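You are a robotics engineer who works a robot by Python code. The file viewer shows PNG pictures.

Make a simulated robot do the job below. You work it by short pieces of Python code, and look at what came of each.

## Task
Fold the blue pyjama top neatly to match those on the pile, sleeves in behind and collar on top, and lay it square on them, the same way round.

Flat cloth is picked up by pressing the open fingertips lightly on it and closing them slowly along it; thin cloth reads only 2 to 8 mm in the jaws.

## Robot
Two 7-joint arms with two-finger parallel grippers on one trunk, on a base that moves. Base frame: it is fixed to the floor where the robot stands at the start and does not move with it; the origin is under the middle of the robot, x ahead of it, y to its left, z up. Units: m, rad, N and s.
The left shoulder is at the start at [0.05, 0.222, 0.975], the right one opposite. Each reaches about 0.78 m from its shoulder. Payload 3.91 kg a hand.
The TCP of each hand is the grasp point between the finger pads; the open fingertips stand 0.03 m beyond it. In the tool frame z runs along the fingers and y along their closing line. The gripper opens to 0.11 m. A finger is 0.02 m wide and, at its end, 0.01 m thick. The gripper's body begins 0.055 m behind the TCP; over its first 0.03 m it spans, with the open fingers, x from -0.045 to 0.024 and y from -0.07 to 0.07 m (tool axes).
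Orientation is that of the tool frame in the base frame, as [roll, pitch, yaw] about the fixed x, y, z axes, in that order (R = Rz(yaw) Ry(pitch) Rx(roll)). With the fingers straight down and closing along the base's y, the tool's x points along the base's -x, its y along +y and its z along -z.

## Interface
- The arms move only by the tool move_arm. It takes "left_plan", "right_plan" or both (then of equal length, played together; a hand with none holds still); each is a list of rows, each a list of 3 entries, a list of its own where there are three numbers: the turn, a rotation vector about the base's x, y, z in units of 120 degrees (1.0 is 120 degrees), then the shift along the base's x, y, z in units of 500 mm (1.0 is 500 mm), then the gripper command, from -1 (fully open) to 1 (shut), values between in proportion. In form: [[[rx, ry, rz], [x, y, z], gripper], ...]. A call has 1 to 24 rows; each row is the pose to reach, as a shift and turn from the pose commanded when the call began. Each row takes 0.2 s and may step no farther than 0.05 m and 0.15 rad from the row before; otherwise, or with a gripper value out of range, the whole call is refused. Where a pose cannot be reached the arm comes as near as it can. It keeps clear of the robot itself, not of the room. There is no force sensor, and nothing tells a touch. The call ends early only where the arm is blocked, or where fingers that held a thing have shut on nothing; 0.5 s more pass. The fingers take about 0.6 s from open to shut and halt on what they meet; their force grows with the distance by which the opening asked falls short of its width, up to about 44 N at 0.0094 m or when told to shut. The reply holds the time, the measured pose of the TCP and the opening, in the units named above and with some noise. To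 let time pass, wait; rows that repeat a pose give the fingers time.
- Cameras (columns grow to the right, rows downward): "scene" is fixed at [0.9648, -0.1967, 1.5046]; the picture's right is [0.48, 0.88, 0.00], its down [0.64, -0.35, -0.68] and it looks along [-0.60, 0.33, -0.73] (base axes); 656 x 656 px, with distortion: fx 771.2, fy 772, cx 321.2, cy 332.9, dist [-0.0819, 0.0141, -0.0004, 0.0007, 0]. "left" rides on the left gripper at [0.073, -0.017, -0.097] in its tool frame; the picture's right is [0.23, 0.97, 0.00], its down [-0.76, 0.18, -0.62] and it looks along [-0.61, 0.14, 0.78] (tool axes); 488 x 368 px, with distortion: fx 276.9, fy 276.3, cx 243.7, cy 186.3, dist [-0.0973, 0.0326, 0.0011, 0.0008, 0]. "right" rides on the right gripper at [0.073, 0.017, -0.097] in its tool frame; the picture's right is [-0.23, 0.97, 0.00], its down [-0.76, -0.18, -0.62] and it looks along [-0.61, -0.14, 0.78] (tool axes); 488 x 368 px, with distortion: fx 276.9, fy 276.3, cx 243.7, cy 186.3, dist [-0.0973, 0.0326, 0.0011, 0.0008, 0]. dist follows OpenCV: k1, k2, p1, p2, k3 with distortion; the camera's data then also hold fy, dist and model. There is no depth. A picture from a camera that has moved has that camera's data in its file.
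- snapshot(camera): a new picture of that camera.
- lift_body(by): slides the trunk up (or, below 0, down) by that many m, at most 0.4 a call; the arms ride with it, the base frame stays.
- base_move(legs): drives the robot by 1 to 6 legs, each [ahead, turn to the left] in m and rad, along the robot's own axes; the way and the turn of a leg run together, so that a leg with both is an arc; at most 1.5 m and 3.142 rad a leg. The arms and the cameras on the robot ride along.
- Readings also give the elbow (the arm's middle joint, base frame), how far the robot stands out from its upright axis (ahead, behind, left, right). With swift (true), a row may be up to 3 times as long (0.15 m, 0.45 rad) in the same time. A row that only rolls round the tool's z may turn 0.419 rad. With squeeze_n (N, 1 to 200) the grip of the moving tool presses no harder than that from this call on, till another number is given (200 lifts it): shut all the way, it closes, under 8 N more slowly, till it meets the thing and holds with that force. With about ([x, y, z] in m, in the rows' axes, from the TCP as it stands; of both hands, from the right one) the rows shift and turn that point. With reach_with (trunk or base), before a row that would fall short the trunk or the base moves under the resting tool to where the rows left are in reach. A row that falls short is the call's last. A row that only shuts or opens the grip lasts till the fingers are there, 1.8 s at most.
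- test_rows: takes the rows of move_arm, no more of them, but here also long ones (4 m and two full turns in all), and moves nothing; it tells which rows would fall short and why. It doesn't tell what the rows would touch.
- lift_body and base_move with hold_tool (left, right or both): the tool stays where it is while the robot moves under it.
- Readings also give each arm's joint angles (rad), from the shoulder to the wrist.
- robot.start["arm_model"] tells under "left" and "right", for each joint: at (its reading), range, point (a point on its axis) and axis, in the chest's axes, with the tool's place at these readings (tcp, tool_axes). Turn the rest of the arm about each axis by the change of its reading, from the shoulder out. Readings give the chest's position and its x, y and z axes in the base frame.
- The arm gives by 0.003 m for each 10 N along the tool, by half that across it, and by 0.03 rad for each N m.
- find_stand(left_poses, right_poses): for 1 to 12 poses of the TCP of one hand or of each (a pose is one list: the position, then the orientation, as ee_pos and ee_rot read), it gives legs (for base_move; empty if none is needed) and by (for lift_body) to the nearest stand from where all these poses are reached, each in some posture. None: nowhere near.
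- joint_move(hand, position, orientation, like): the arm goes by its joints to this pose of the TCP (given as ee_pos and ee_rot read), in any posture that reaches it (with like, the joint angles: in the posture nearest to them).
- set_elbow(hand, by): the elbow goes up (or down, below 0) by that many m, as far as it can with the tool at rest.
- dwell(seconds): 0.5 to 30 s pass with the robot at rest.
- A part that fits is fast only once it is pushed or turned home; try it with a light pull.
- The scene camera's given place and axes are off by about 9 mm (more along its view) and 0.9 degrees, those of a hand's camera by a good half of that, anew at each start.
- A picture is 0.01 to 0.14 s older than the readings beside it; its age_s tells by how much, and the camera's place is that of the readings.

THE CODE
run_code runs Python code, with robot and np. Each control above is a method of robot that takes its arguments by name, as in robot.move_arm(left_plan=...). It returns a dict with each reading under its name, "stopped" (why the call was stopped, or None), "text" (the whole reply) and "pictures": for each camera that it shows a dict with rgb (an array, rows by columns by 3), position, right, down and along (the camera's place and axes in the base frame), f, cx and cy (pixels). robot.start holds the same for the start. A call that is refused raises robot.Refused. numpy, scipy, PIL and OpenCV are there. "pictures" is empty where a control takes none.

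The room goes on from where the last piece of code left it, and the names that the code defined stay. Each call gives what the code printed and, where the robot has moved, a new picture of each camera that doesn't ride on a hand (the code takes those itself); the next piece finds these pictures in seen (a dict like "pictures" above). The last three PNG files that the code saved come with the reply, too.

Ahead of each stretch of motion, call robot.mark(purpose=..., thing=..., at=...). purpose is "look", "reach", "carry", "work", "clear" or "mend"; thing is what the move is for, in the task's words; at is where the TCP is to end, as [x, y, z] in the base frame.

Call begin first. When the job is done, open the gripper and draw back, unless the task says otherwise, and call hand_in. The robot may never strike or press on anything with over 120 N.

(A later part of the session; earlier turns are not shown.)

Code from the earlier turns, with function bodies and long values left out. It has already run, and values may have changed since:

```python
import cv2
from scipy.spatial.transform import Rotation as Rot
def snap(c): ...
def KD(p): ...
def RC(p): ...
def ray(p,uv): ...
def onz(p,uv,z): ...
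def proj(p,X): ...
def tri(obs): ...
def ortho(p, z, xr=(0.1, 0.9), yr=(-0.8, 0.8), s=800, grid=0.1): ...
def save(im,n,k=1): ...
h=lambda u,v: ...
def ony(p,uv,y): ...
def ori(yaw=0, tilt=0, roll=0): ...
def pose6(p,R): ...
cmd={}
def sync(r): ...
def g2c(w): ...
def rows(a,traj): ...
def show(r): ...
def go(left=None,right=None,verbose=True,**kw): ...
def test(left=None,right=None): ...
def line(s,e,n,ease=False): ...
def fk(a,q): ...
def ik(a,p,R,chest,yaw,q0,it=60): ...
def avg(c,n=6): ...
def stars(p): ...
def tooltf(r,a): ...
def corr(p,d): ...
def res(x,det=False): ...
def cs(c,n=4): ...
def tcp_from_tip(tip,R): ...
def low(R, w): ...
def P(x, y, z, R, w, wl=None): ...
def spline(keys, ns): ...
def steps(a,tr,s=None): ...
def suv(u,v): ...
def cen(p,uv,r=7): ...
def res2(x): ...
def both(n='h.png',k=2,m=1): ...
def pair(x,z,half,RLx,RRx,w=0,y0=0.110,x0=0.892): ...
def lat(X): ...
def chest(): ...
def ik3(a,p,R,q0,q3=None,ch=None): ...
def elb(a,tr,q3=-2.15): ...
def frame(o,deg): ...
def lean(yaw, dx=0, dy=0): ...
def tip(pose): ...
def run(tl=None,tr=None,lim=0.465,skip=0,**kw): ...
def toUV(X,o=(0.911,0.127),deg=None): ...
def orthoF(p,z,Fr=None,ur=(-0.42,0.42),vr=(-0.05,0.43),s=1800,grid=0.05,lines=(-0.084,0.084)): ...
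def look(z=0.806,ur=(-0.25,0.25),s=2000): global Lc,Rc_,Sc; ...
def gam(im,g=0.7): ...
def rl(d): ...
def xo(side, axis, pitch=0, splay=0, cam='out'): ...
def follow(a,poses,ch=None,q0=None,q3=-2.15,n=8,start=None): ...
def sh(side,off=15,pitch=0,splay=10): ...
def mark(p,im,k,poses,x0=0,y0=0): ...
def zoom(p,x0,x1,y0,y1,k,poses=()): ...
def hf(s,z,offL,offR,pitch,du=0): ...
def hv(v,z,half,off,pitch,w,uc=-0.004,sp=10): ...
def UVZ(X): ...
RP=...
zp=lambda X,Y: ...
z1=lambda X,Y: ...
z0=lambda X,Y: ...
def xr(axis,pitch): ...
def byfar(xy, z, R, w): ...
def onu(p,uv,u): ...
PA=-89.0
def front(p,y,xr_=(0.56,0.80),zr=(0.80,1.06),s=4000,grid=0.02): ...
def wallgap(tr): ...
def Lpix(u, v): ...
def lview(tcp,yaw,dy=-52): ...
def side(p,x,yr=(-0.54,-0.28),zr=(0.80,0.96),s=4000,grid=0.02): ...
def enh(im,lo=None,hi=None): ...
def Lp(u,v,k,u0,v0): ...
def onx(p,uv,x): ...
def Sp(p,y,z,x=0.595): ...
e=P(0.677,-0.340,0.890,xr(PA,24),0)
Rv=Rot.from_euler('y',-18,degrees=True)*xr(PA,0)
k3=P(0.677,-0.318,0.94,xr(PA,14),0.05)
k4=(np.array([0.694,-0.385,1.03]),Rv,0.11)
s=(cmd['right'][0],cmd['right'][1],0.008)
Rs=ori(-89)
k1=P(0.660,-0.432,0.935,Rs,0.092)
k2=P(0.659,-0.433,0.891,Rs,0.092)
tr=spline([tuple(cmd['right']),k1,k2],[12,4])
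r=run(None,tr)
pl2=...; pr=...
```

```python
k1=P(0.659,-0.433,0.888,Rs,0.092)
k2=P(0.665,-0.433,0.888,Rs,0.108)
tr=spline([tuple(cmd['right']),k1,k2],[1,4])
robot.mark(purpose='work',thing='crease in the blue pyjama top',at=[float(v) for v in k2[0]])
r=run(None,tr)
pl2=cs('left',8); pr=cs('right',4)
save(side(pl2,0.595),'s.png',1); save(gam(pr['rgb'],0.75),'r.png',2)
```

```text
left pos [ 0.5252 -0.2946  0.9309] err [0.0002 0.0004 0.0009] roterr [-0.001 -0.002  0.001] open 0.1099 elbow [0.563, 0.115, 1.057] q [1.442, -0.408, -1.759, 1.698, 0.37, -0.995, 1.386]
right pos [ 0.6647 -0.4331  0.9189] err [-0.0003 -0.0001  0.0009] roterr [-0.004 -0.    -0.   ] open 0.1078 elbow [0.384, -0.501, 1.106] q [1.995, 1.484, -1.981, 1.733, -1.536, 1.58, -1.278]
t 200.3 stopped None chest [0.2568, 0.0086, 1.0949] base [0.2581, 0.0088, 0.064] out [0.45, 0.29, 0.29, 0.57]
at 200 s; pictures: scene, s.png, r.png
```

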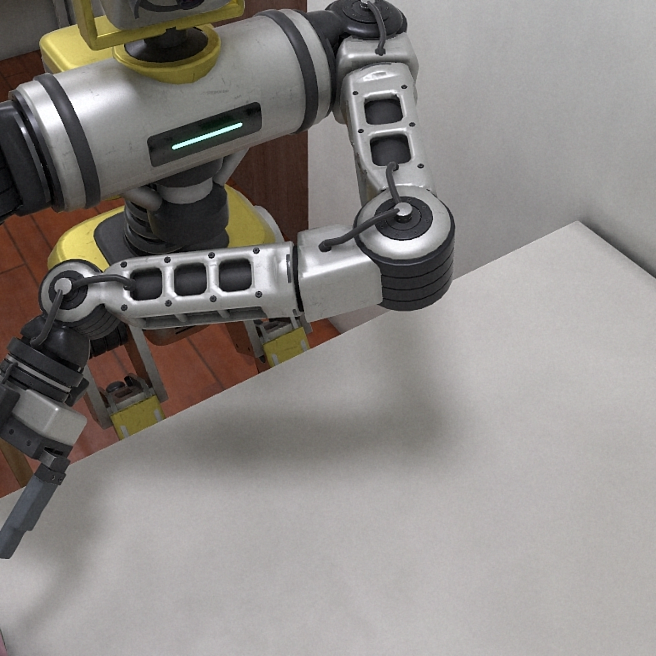

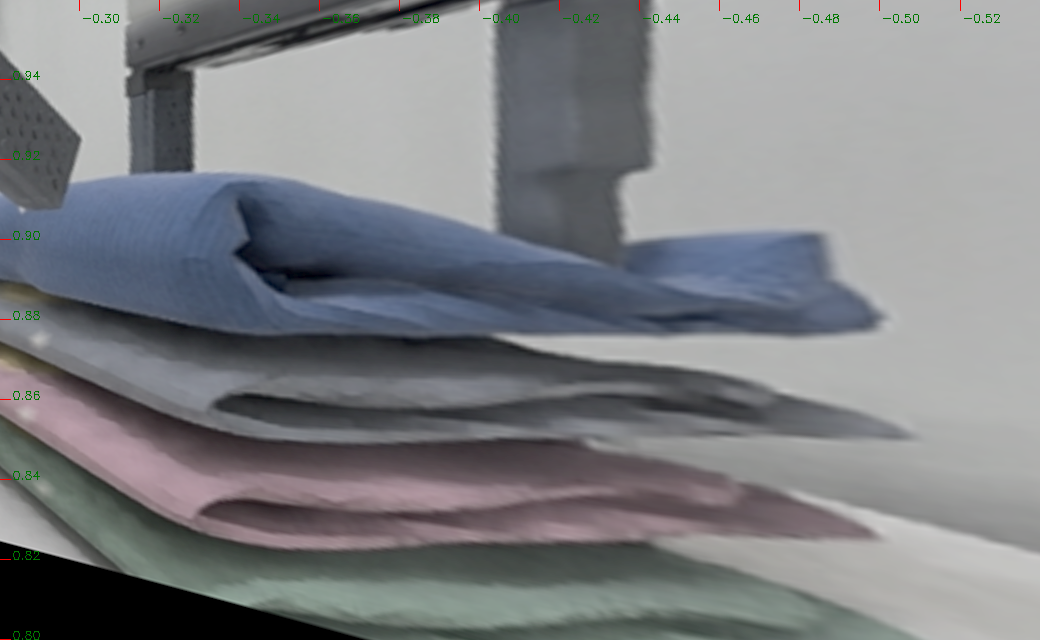

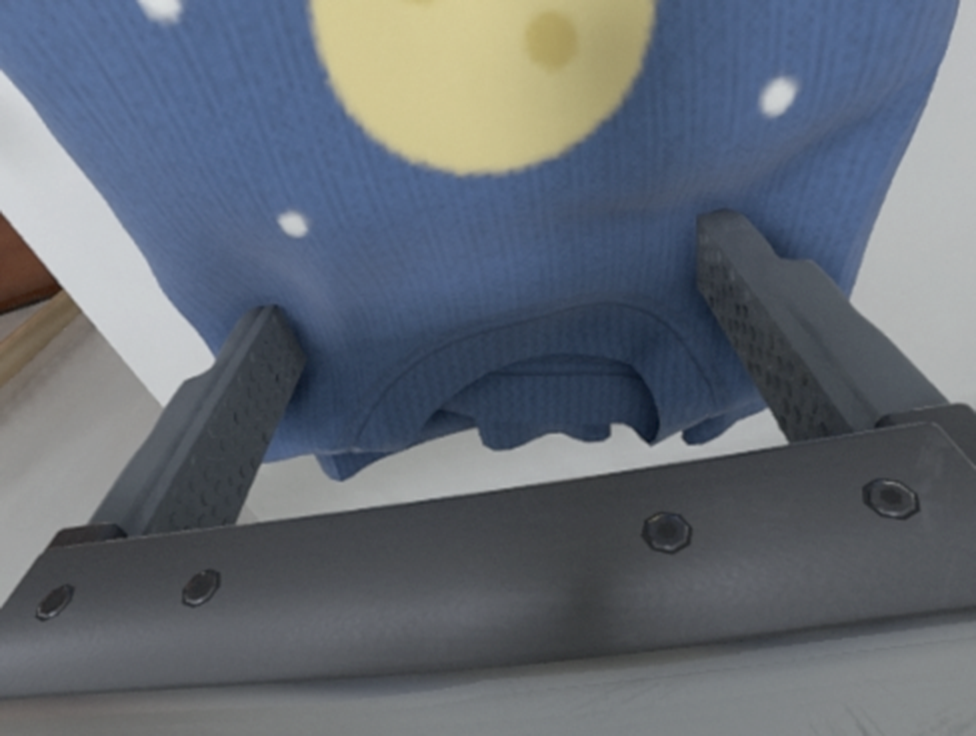

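```python
k1=P(0.665,-0.433,0.93,Rs,0.108)
k2=(np.array([0.665,-0.385,1.04]),Rs,0.11)
k3=(np.array([0.665,-0.315,1.09]),Rs,0.11)
tr=spline([tuple(cmd['right']),k1,k2,k3],[3,3,4])
robot.mark(purpose='clear',thing='blue pyjama top',at=[float(v) for v in k3[0]])
r=run(None,tr)
pl2=cs('left',8); pr=cs('right',8)
save(side(pl2,0.595),'s.png',1); save(gam(pr['rgb'],0.75),'r.png',2)
save(gam(ortho(pr,0.895,xr=(0.55,0.80),yr=(-0.54,-0.28),s=3500,grid=0.02),0.7),'o.png',1)
print(pr['position'])
```

```text
left pos [ 0.5252 -0.2949  0.9308] err [0.0002 0.0001 0.0008] roterr [-0.001 -0.002  0.001] open 0.1099 elbow [0.563, 0.115, 1.057] q [1.443, -0.408, -1.758, 1.698, 0.372, -0.997, 1.386]
right pos [ 0.6643 -0.3151  1.0908] err [-0.0007 -0.0001  0.0008] roterr [-0.004 -0.002 -0.   ] open 0.1078 elbow [0.446, -0.469, 1.173] q [2.238, 1.175, -1.77, 1.759, -1.237, 1.932, -0.901]
t 202.9 stopped None chest [0.2569, 0.0084, 1.094] base [0.2581, 0.0087, 0.064] out [0.46, 0.29, 0.29, 0.55]
[ 0.6812 -0.245   1.1848]
at 203 s; pictures: scene, s.png, r.png, o.png
```

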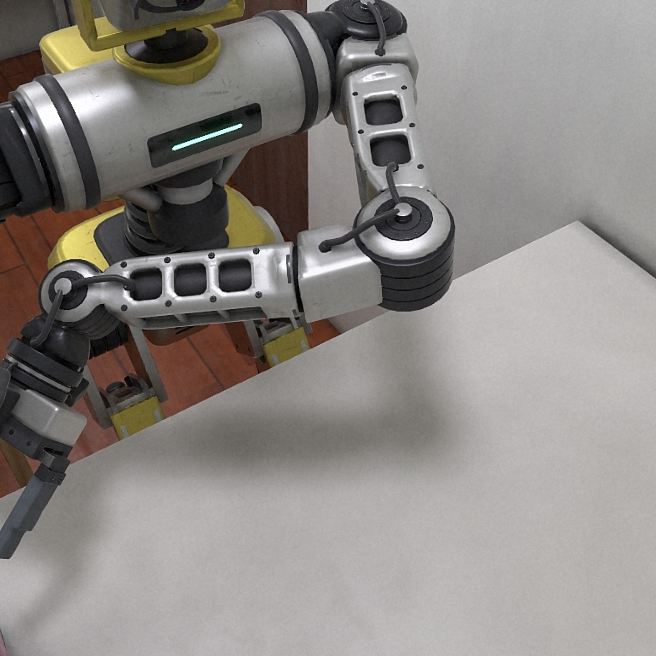

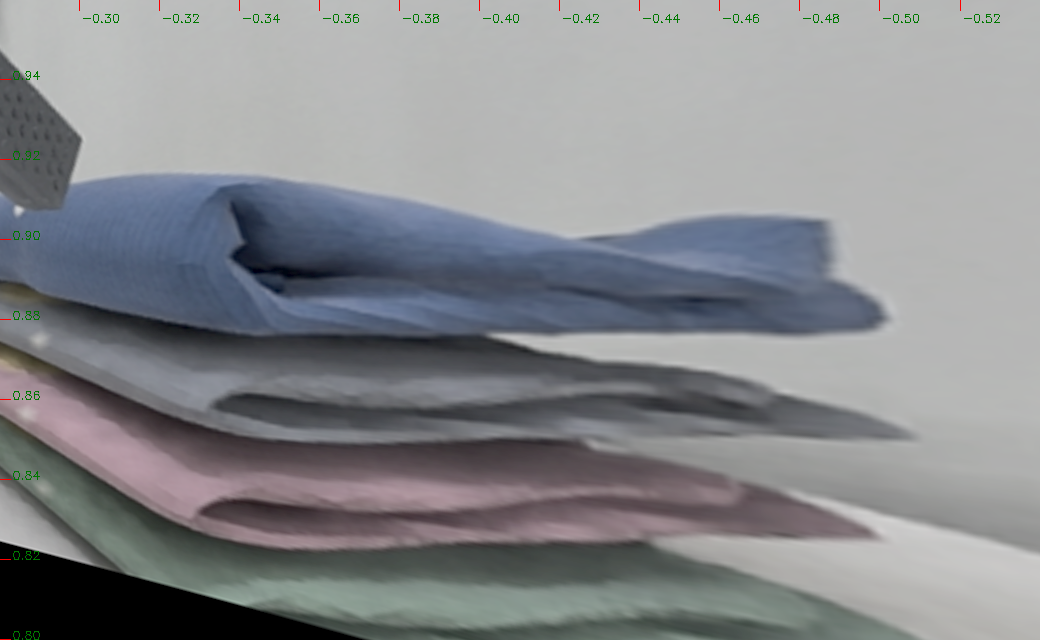

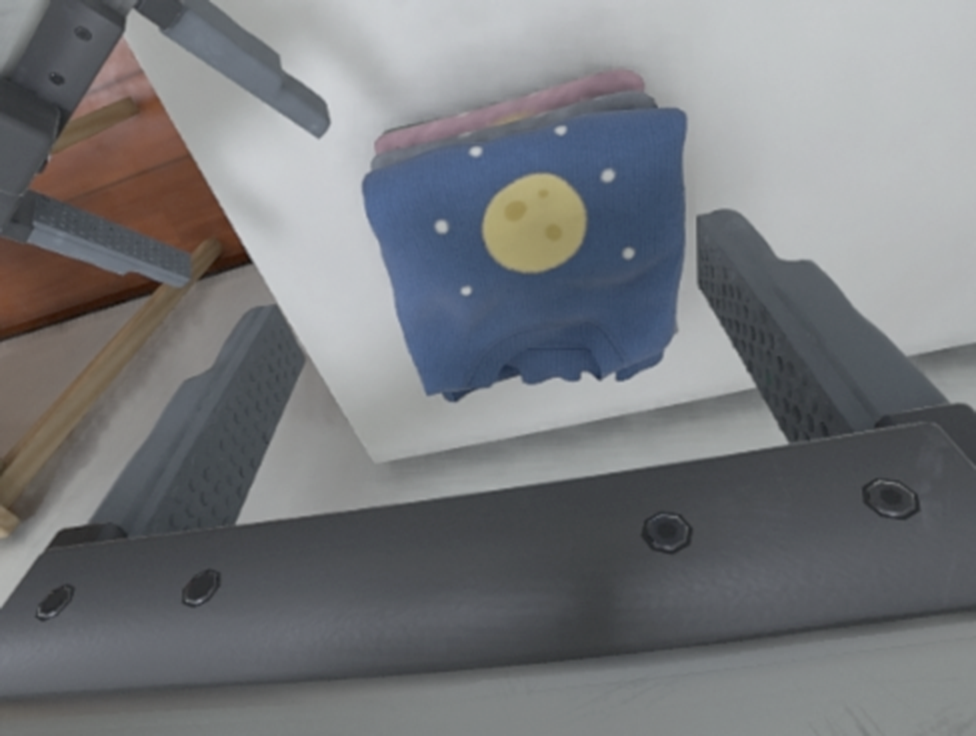

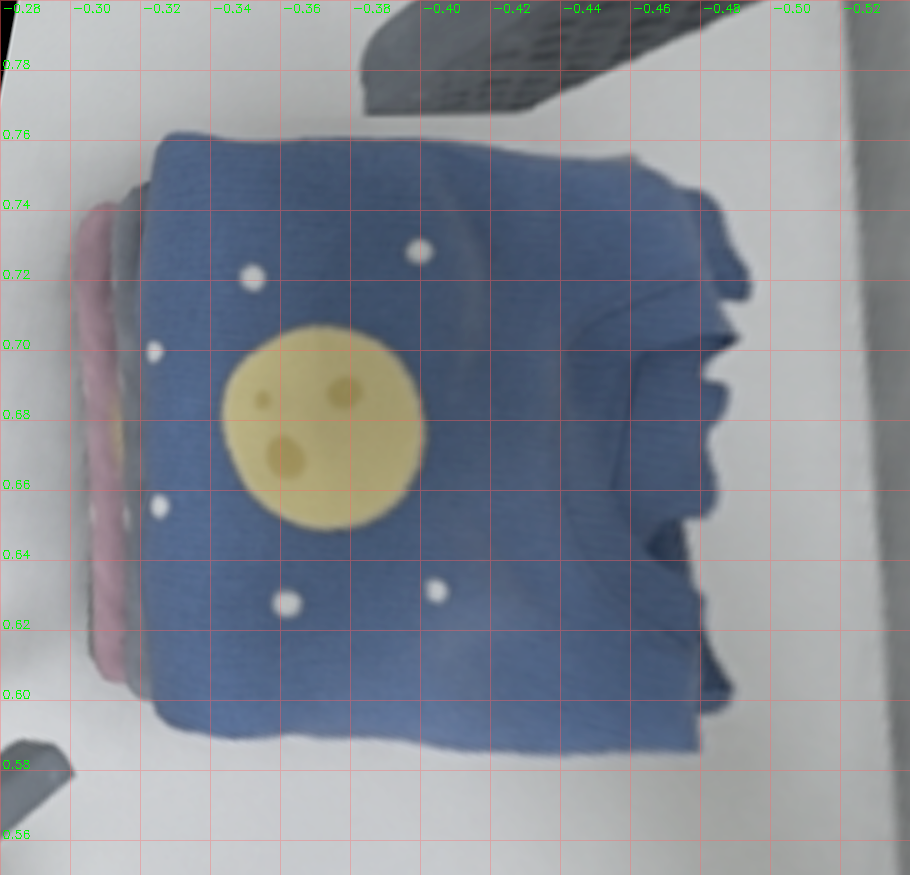

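```python
a=gam(ortho(RP,0.86,xr=(0.55,0.80),yr=(-0.54,-0.28),s=2200,grid=0.02),0.7)
b=gam(ortho(pr,0.895,xr=(0.55,0.80),yr=(-0.54,-0.28),s=2200,grid=0.02),0.7)
c=gam(ortho(RP,0.835,xr=(0.55,0.80),yr=(-0.54,-0.28),s=2200,grid=0.02),0.7)
d=gam(ortho(pr,0.835,xr=(0.55,0.80),yr=(-0.54,-0.28),s=2200,grid=0.02),0.7)
save(np.vstack([np.hstack([a,b]),np.hstack([c,d])]),'cmp.png',1)
pr=cs('right',16)
save(enh(cv2.resize(pr['rgb'][130:215,195:355].copy(),None,fx=7,fy=7,interpolation=cv2.INTER_LANCZOS4),10,130),'z.png',1)
```

```text
at 203 s; pictures: cmp.png, z.png
```

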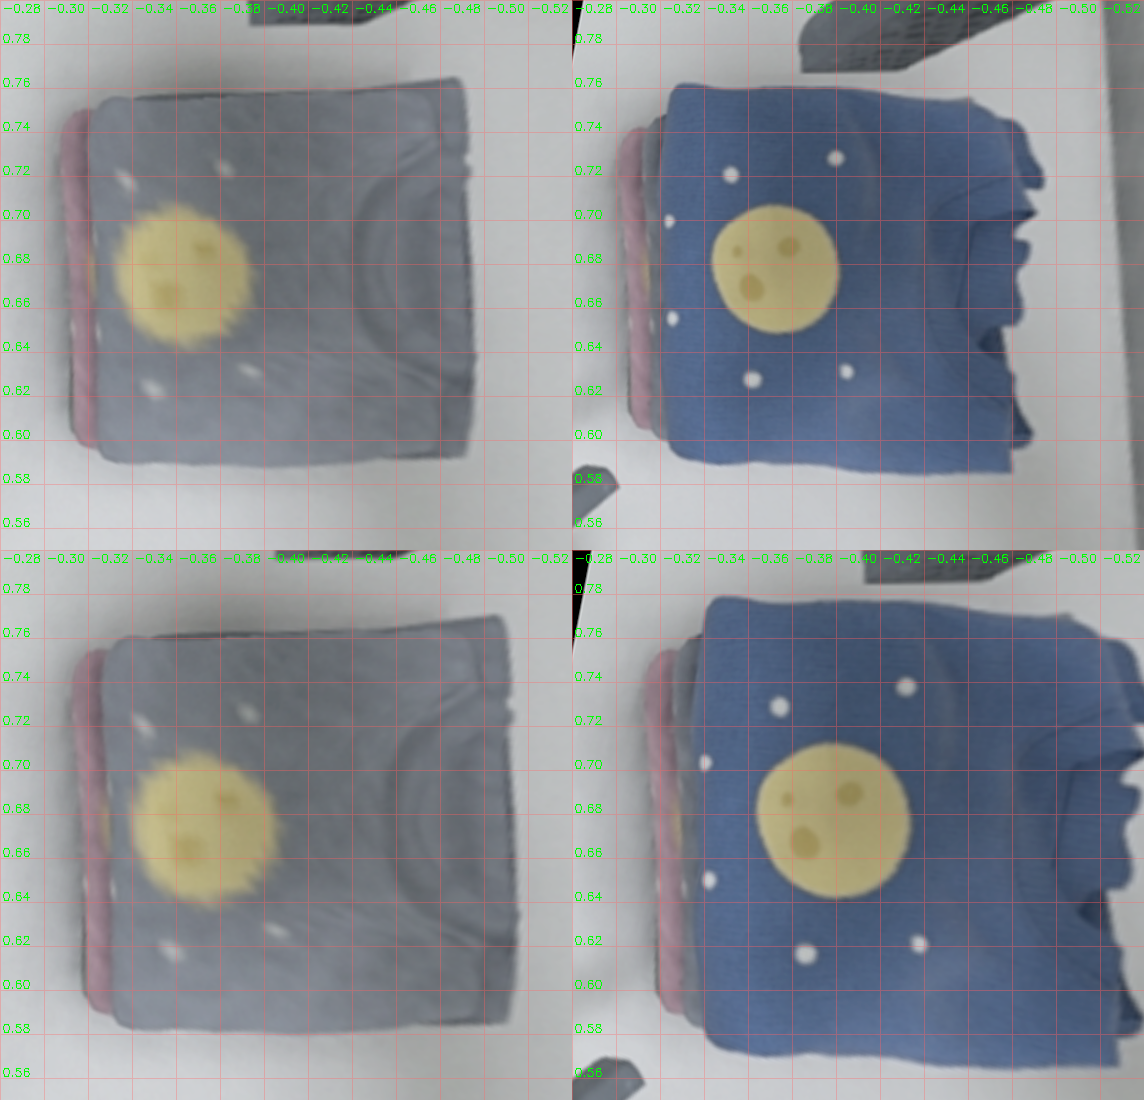

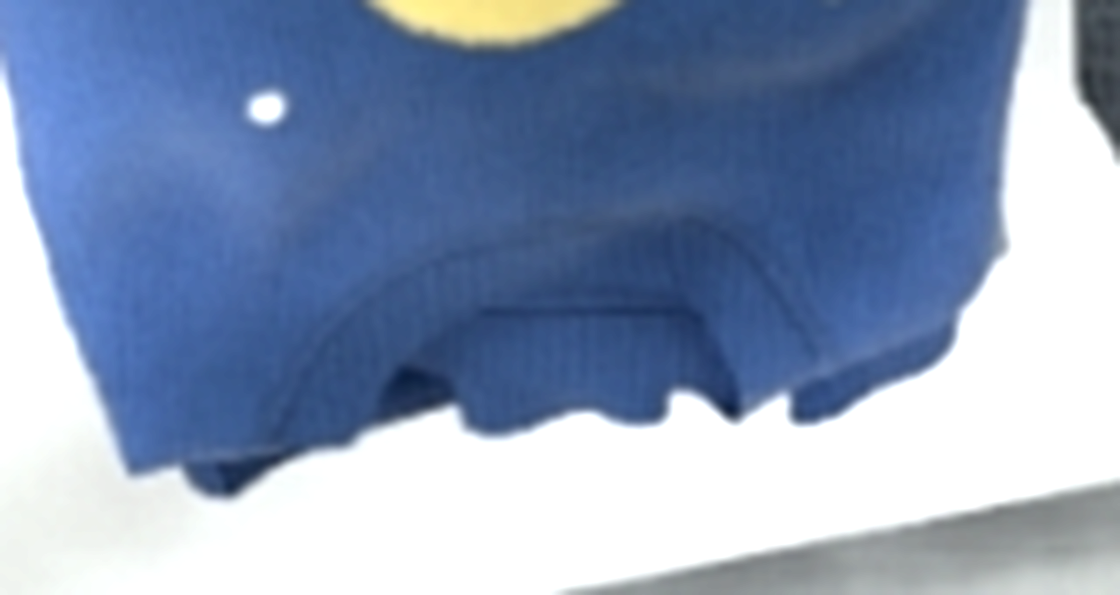

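```python
eL=lview((0.60,-0.04,1.02),10,-45)
eR=(np.array([0.62,-0.265,1.13]),Rs,0.11)
tl=line(tuple(cmd['left']),eL,9,True); tr=line(tuple(cmd['right']),eR,9,True)
print(elb('left',tl,-2.1).round(3))
robot.mark(purpose='clear',thing='blue pyjama top',at=[float(v) for v in eR[0]])
r=run(tl,tr)
if r:
    pl=cs('left',6); pr=cs('right',6)
    save(gam(pl['rgb'][::-1,::-1].copy(),0.75),'l.png',2); save(gam(pr['rgb'],0.75),'r.png',2)
```

```text
[0.    0.045 0.087 0.134 0.183 0.229 0.268 0.298 0.317]
left pos [ 0.5995 -0.0395  1.0214] err [-0.0005  0.0005  0.0014] roterr [-0.006  0.     0.001] open 0.1099 elbow [0.537, 0.378, 1.185] q [1.923, 0.51, -1.707, 2.115, 1.735, -0.665, 0.169]
right pos [ 0.6199 -0.2653  1.1312] err [-0.0001 -0.0003  0.0012] roterr [-0.004 -0.002 -0.   ] open 0.1078 elbow [0.449, -0.46, 1.195] q [2.323, 1.112, -1.688, 1.876, -1.065, 1.991, -0.67]
t 205.2 stopped None chest [0.2569, 0.0085, 1.0945] base [0.2581, 0.0087, 0.064] out [0.41, 0.29, 0.41, 0.54]
at 205 s; pictures: scene, l.png, r.png
```

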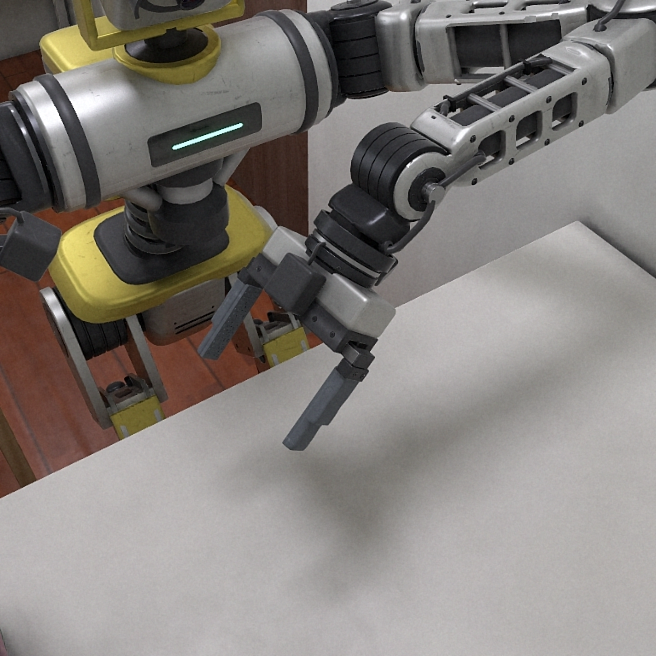

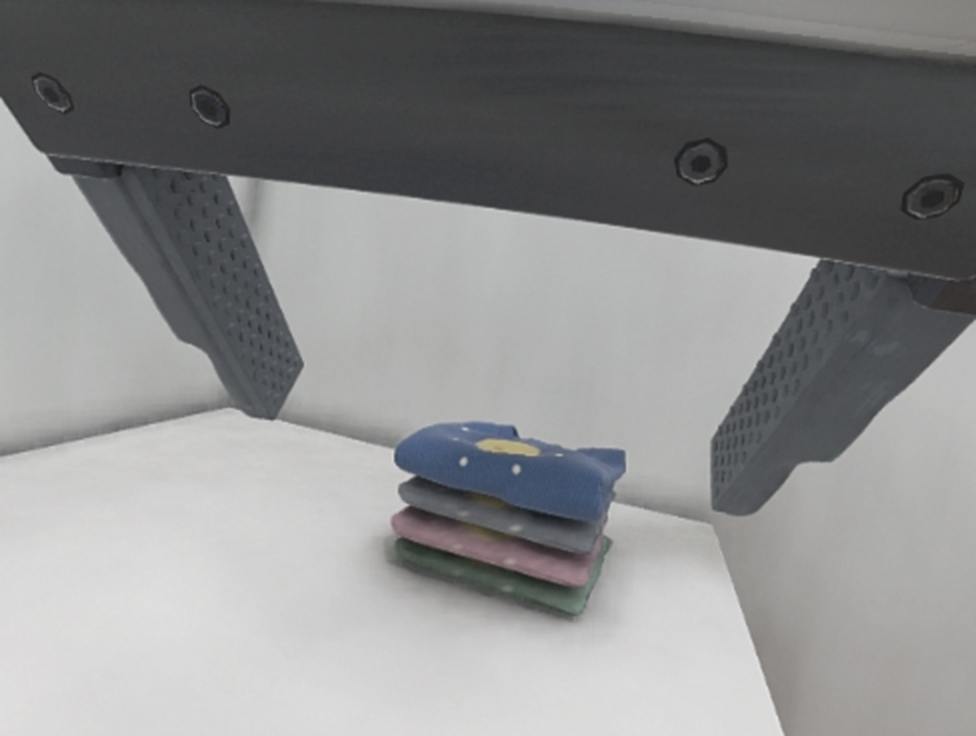

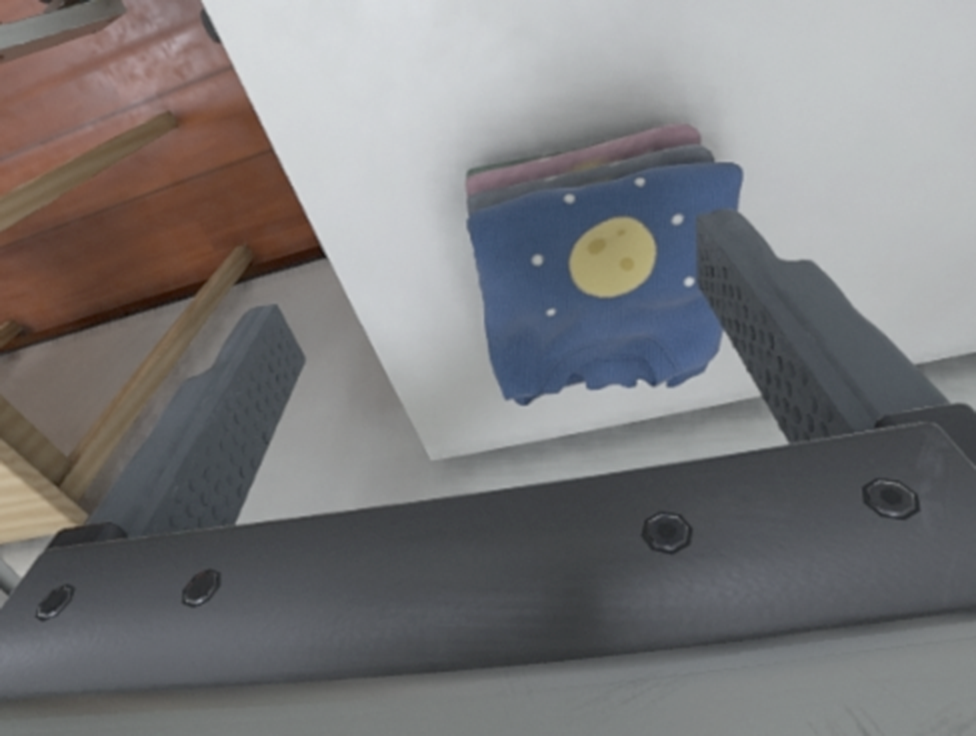

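Request:
hand_in()

```text
Handed in.
```

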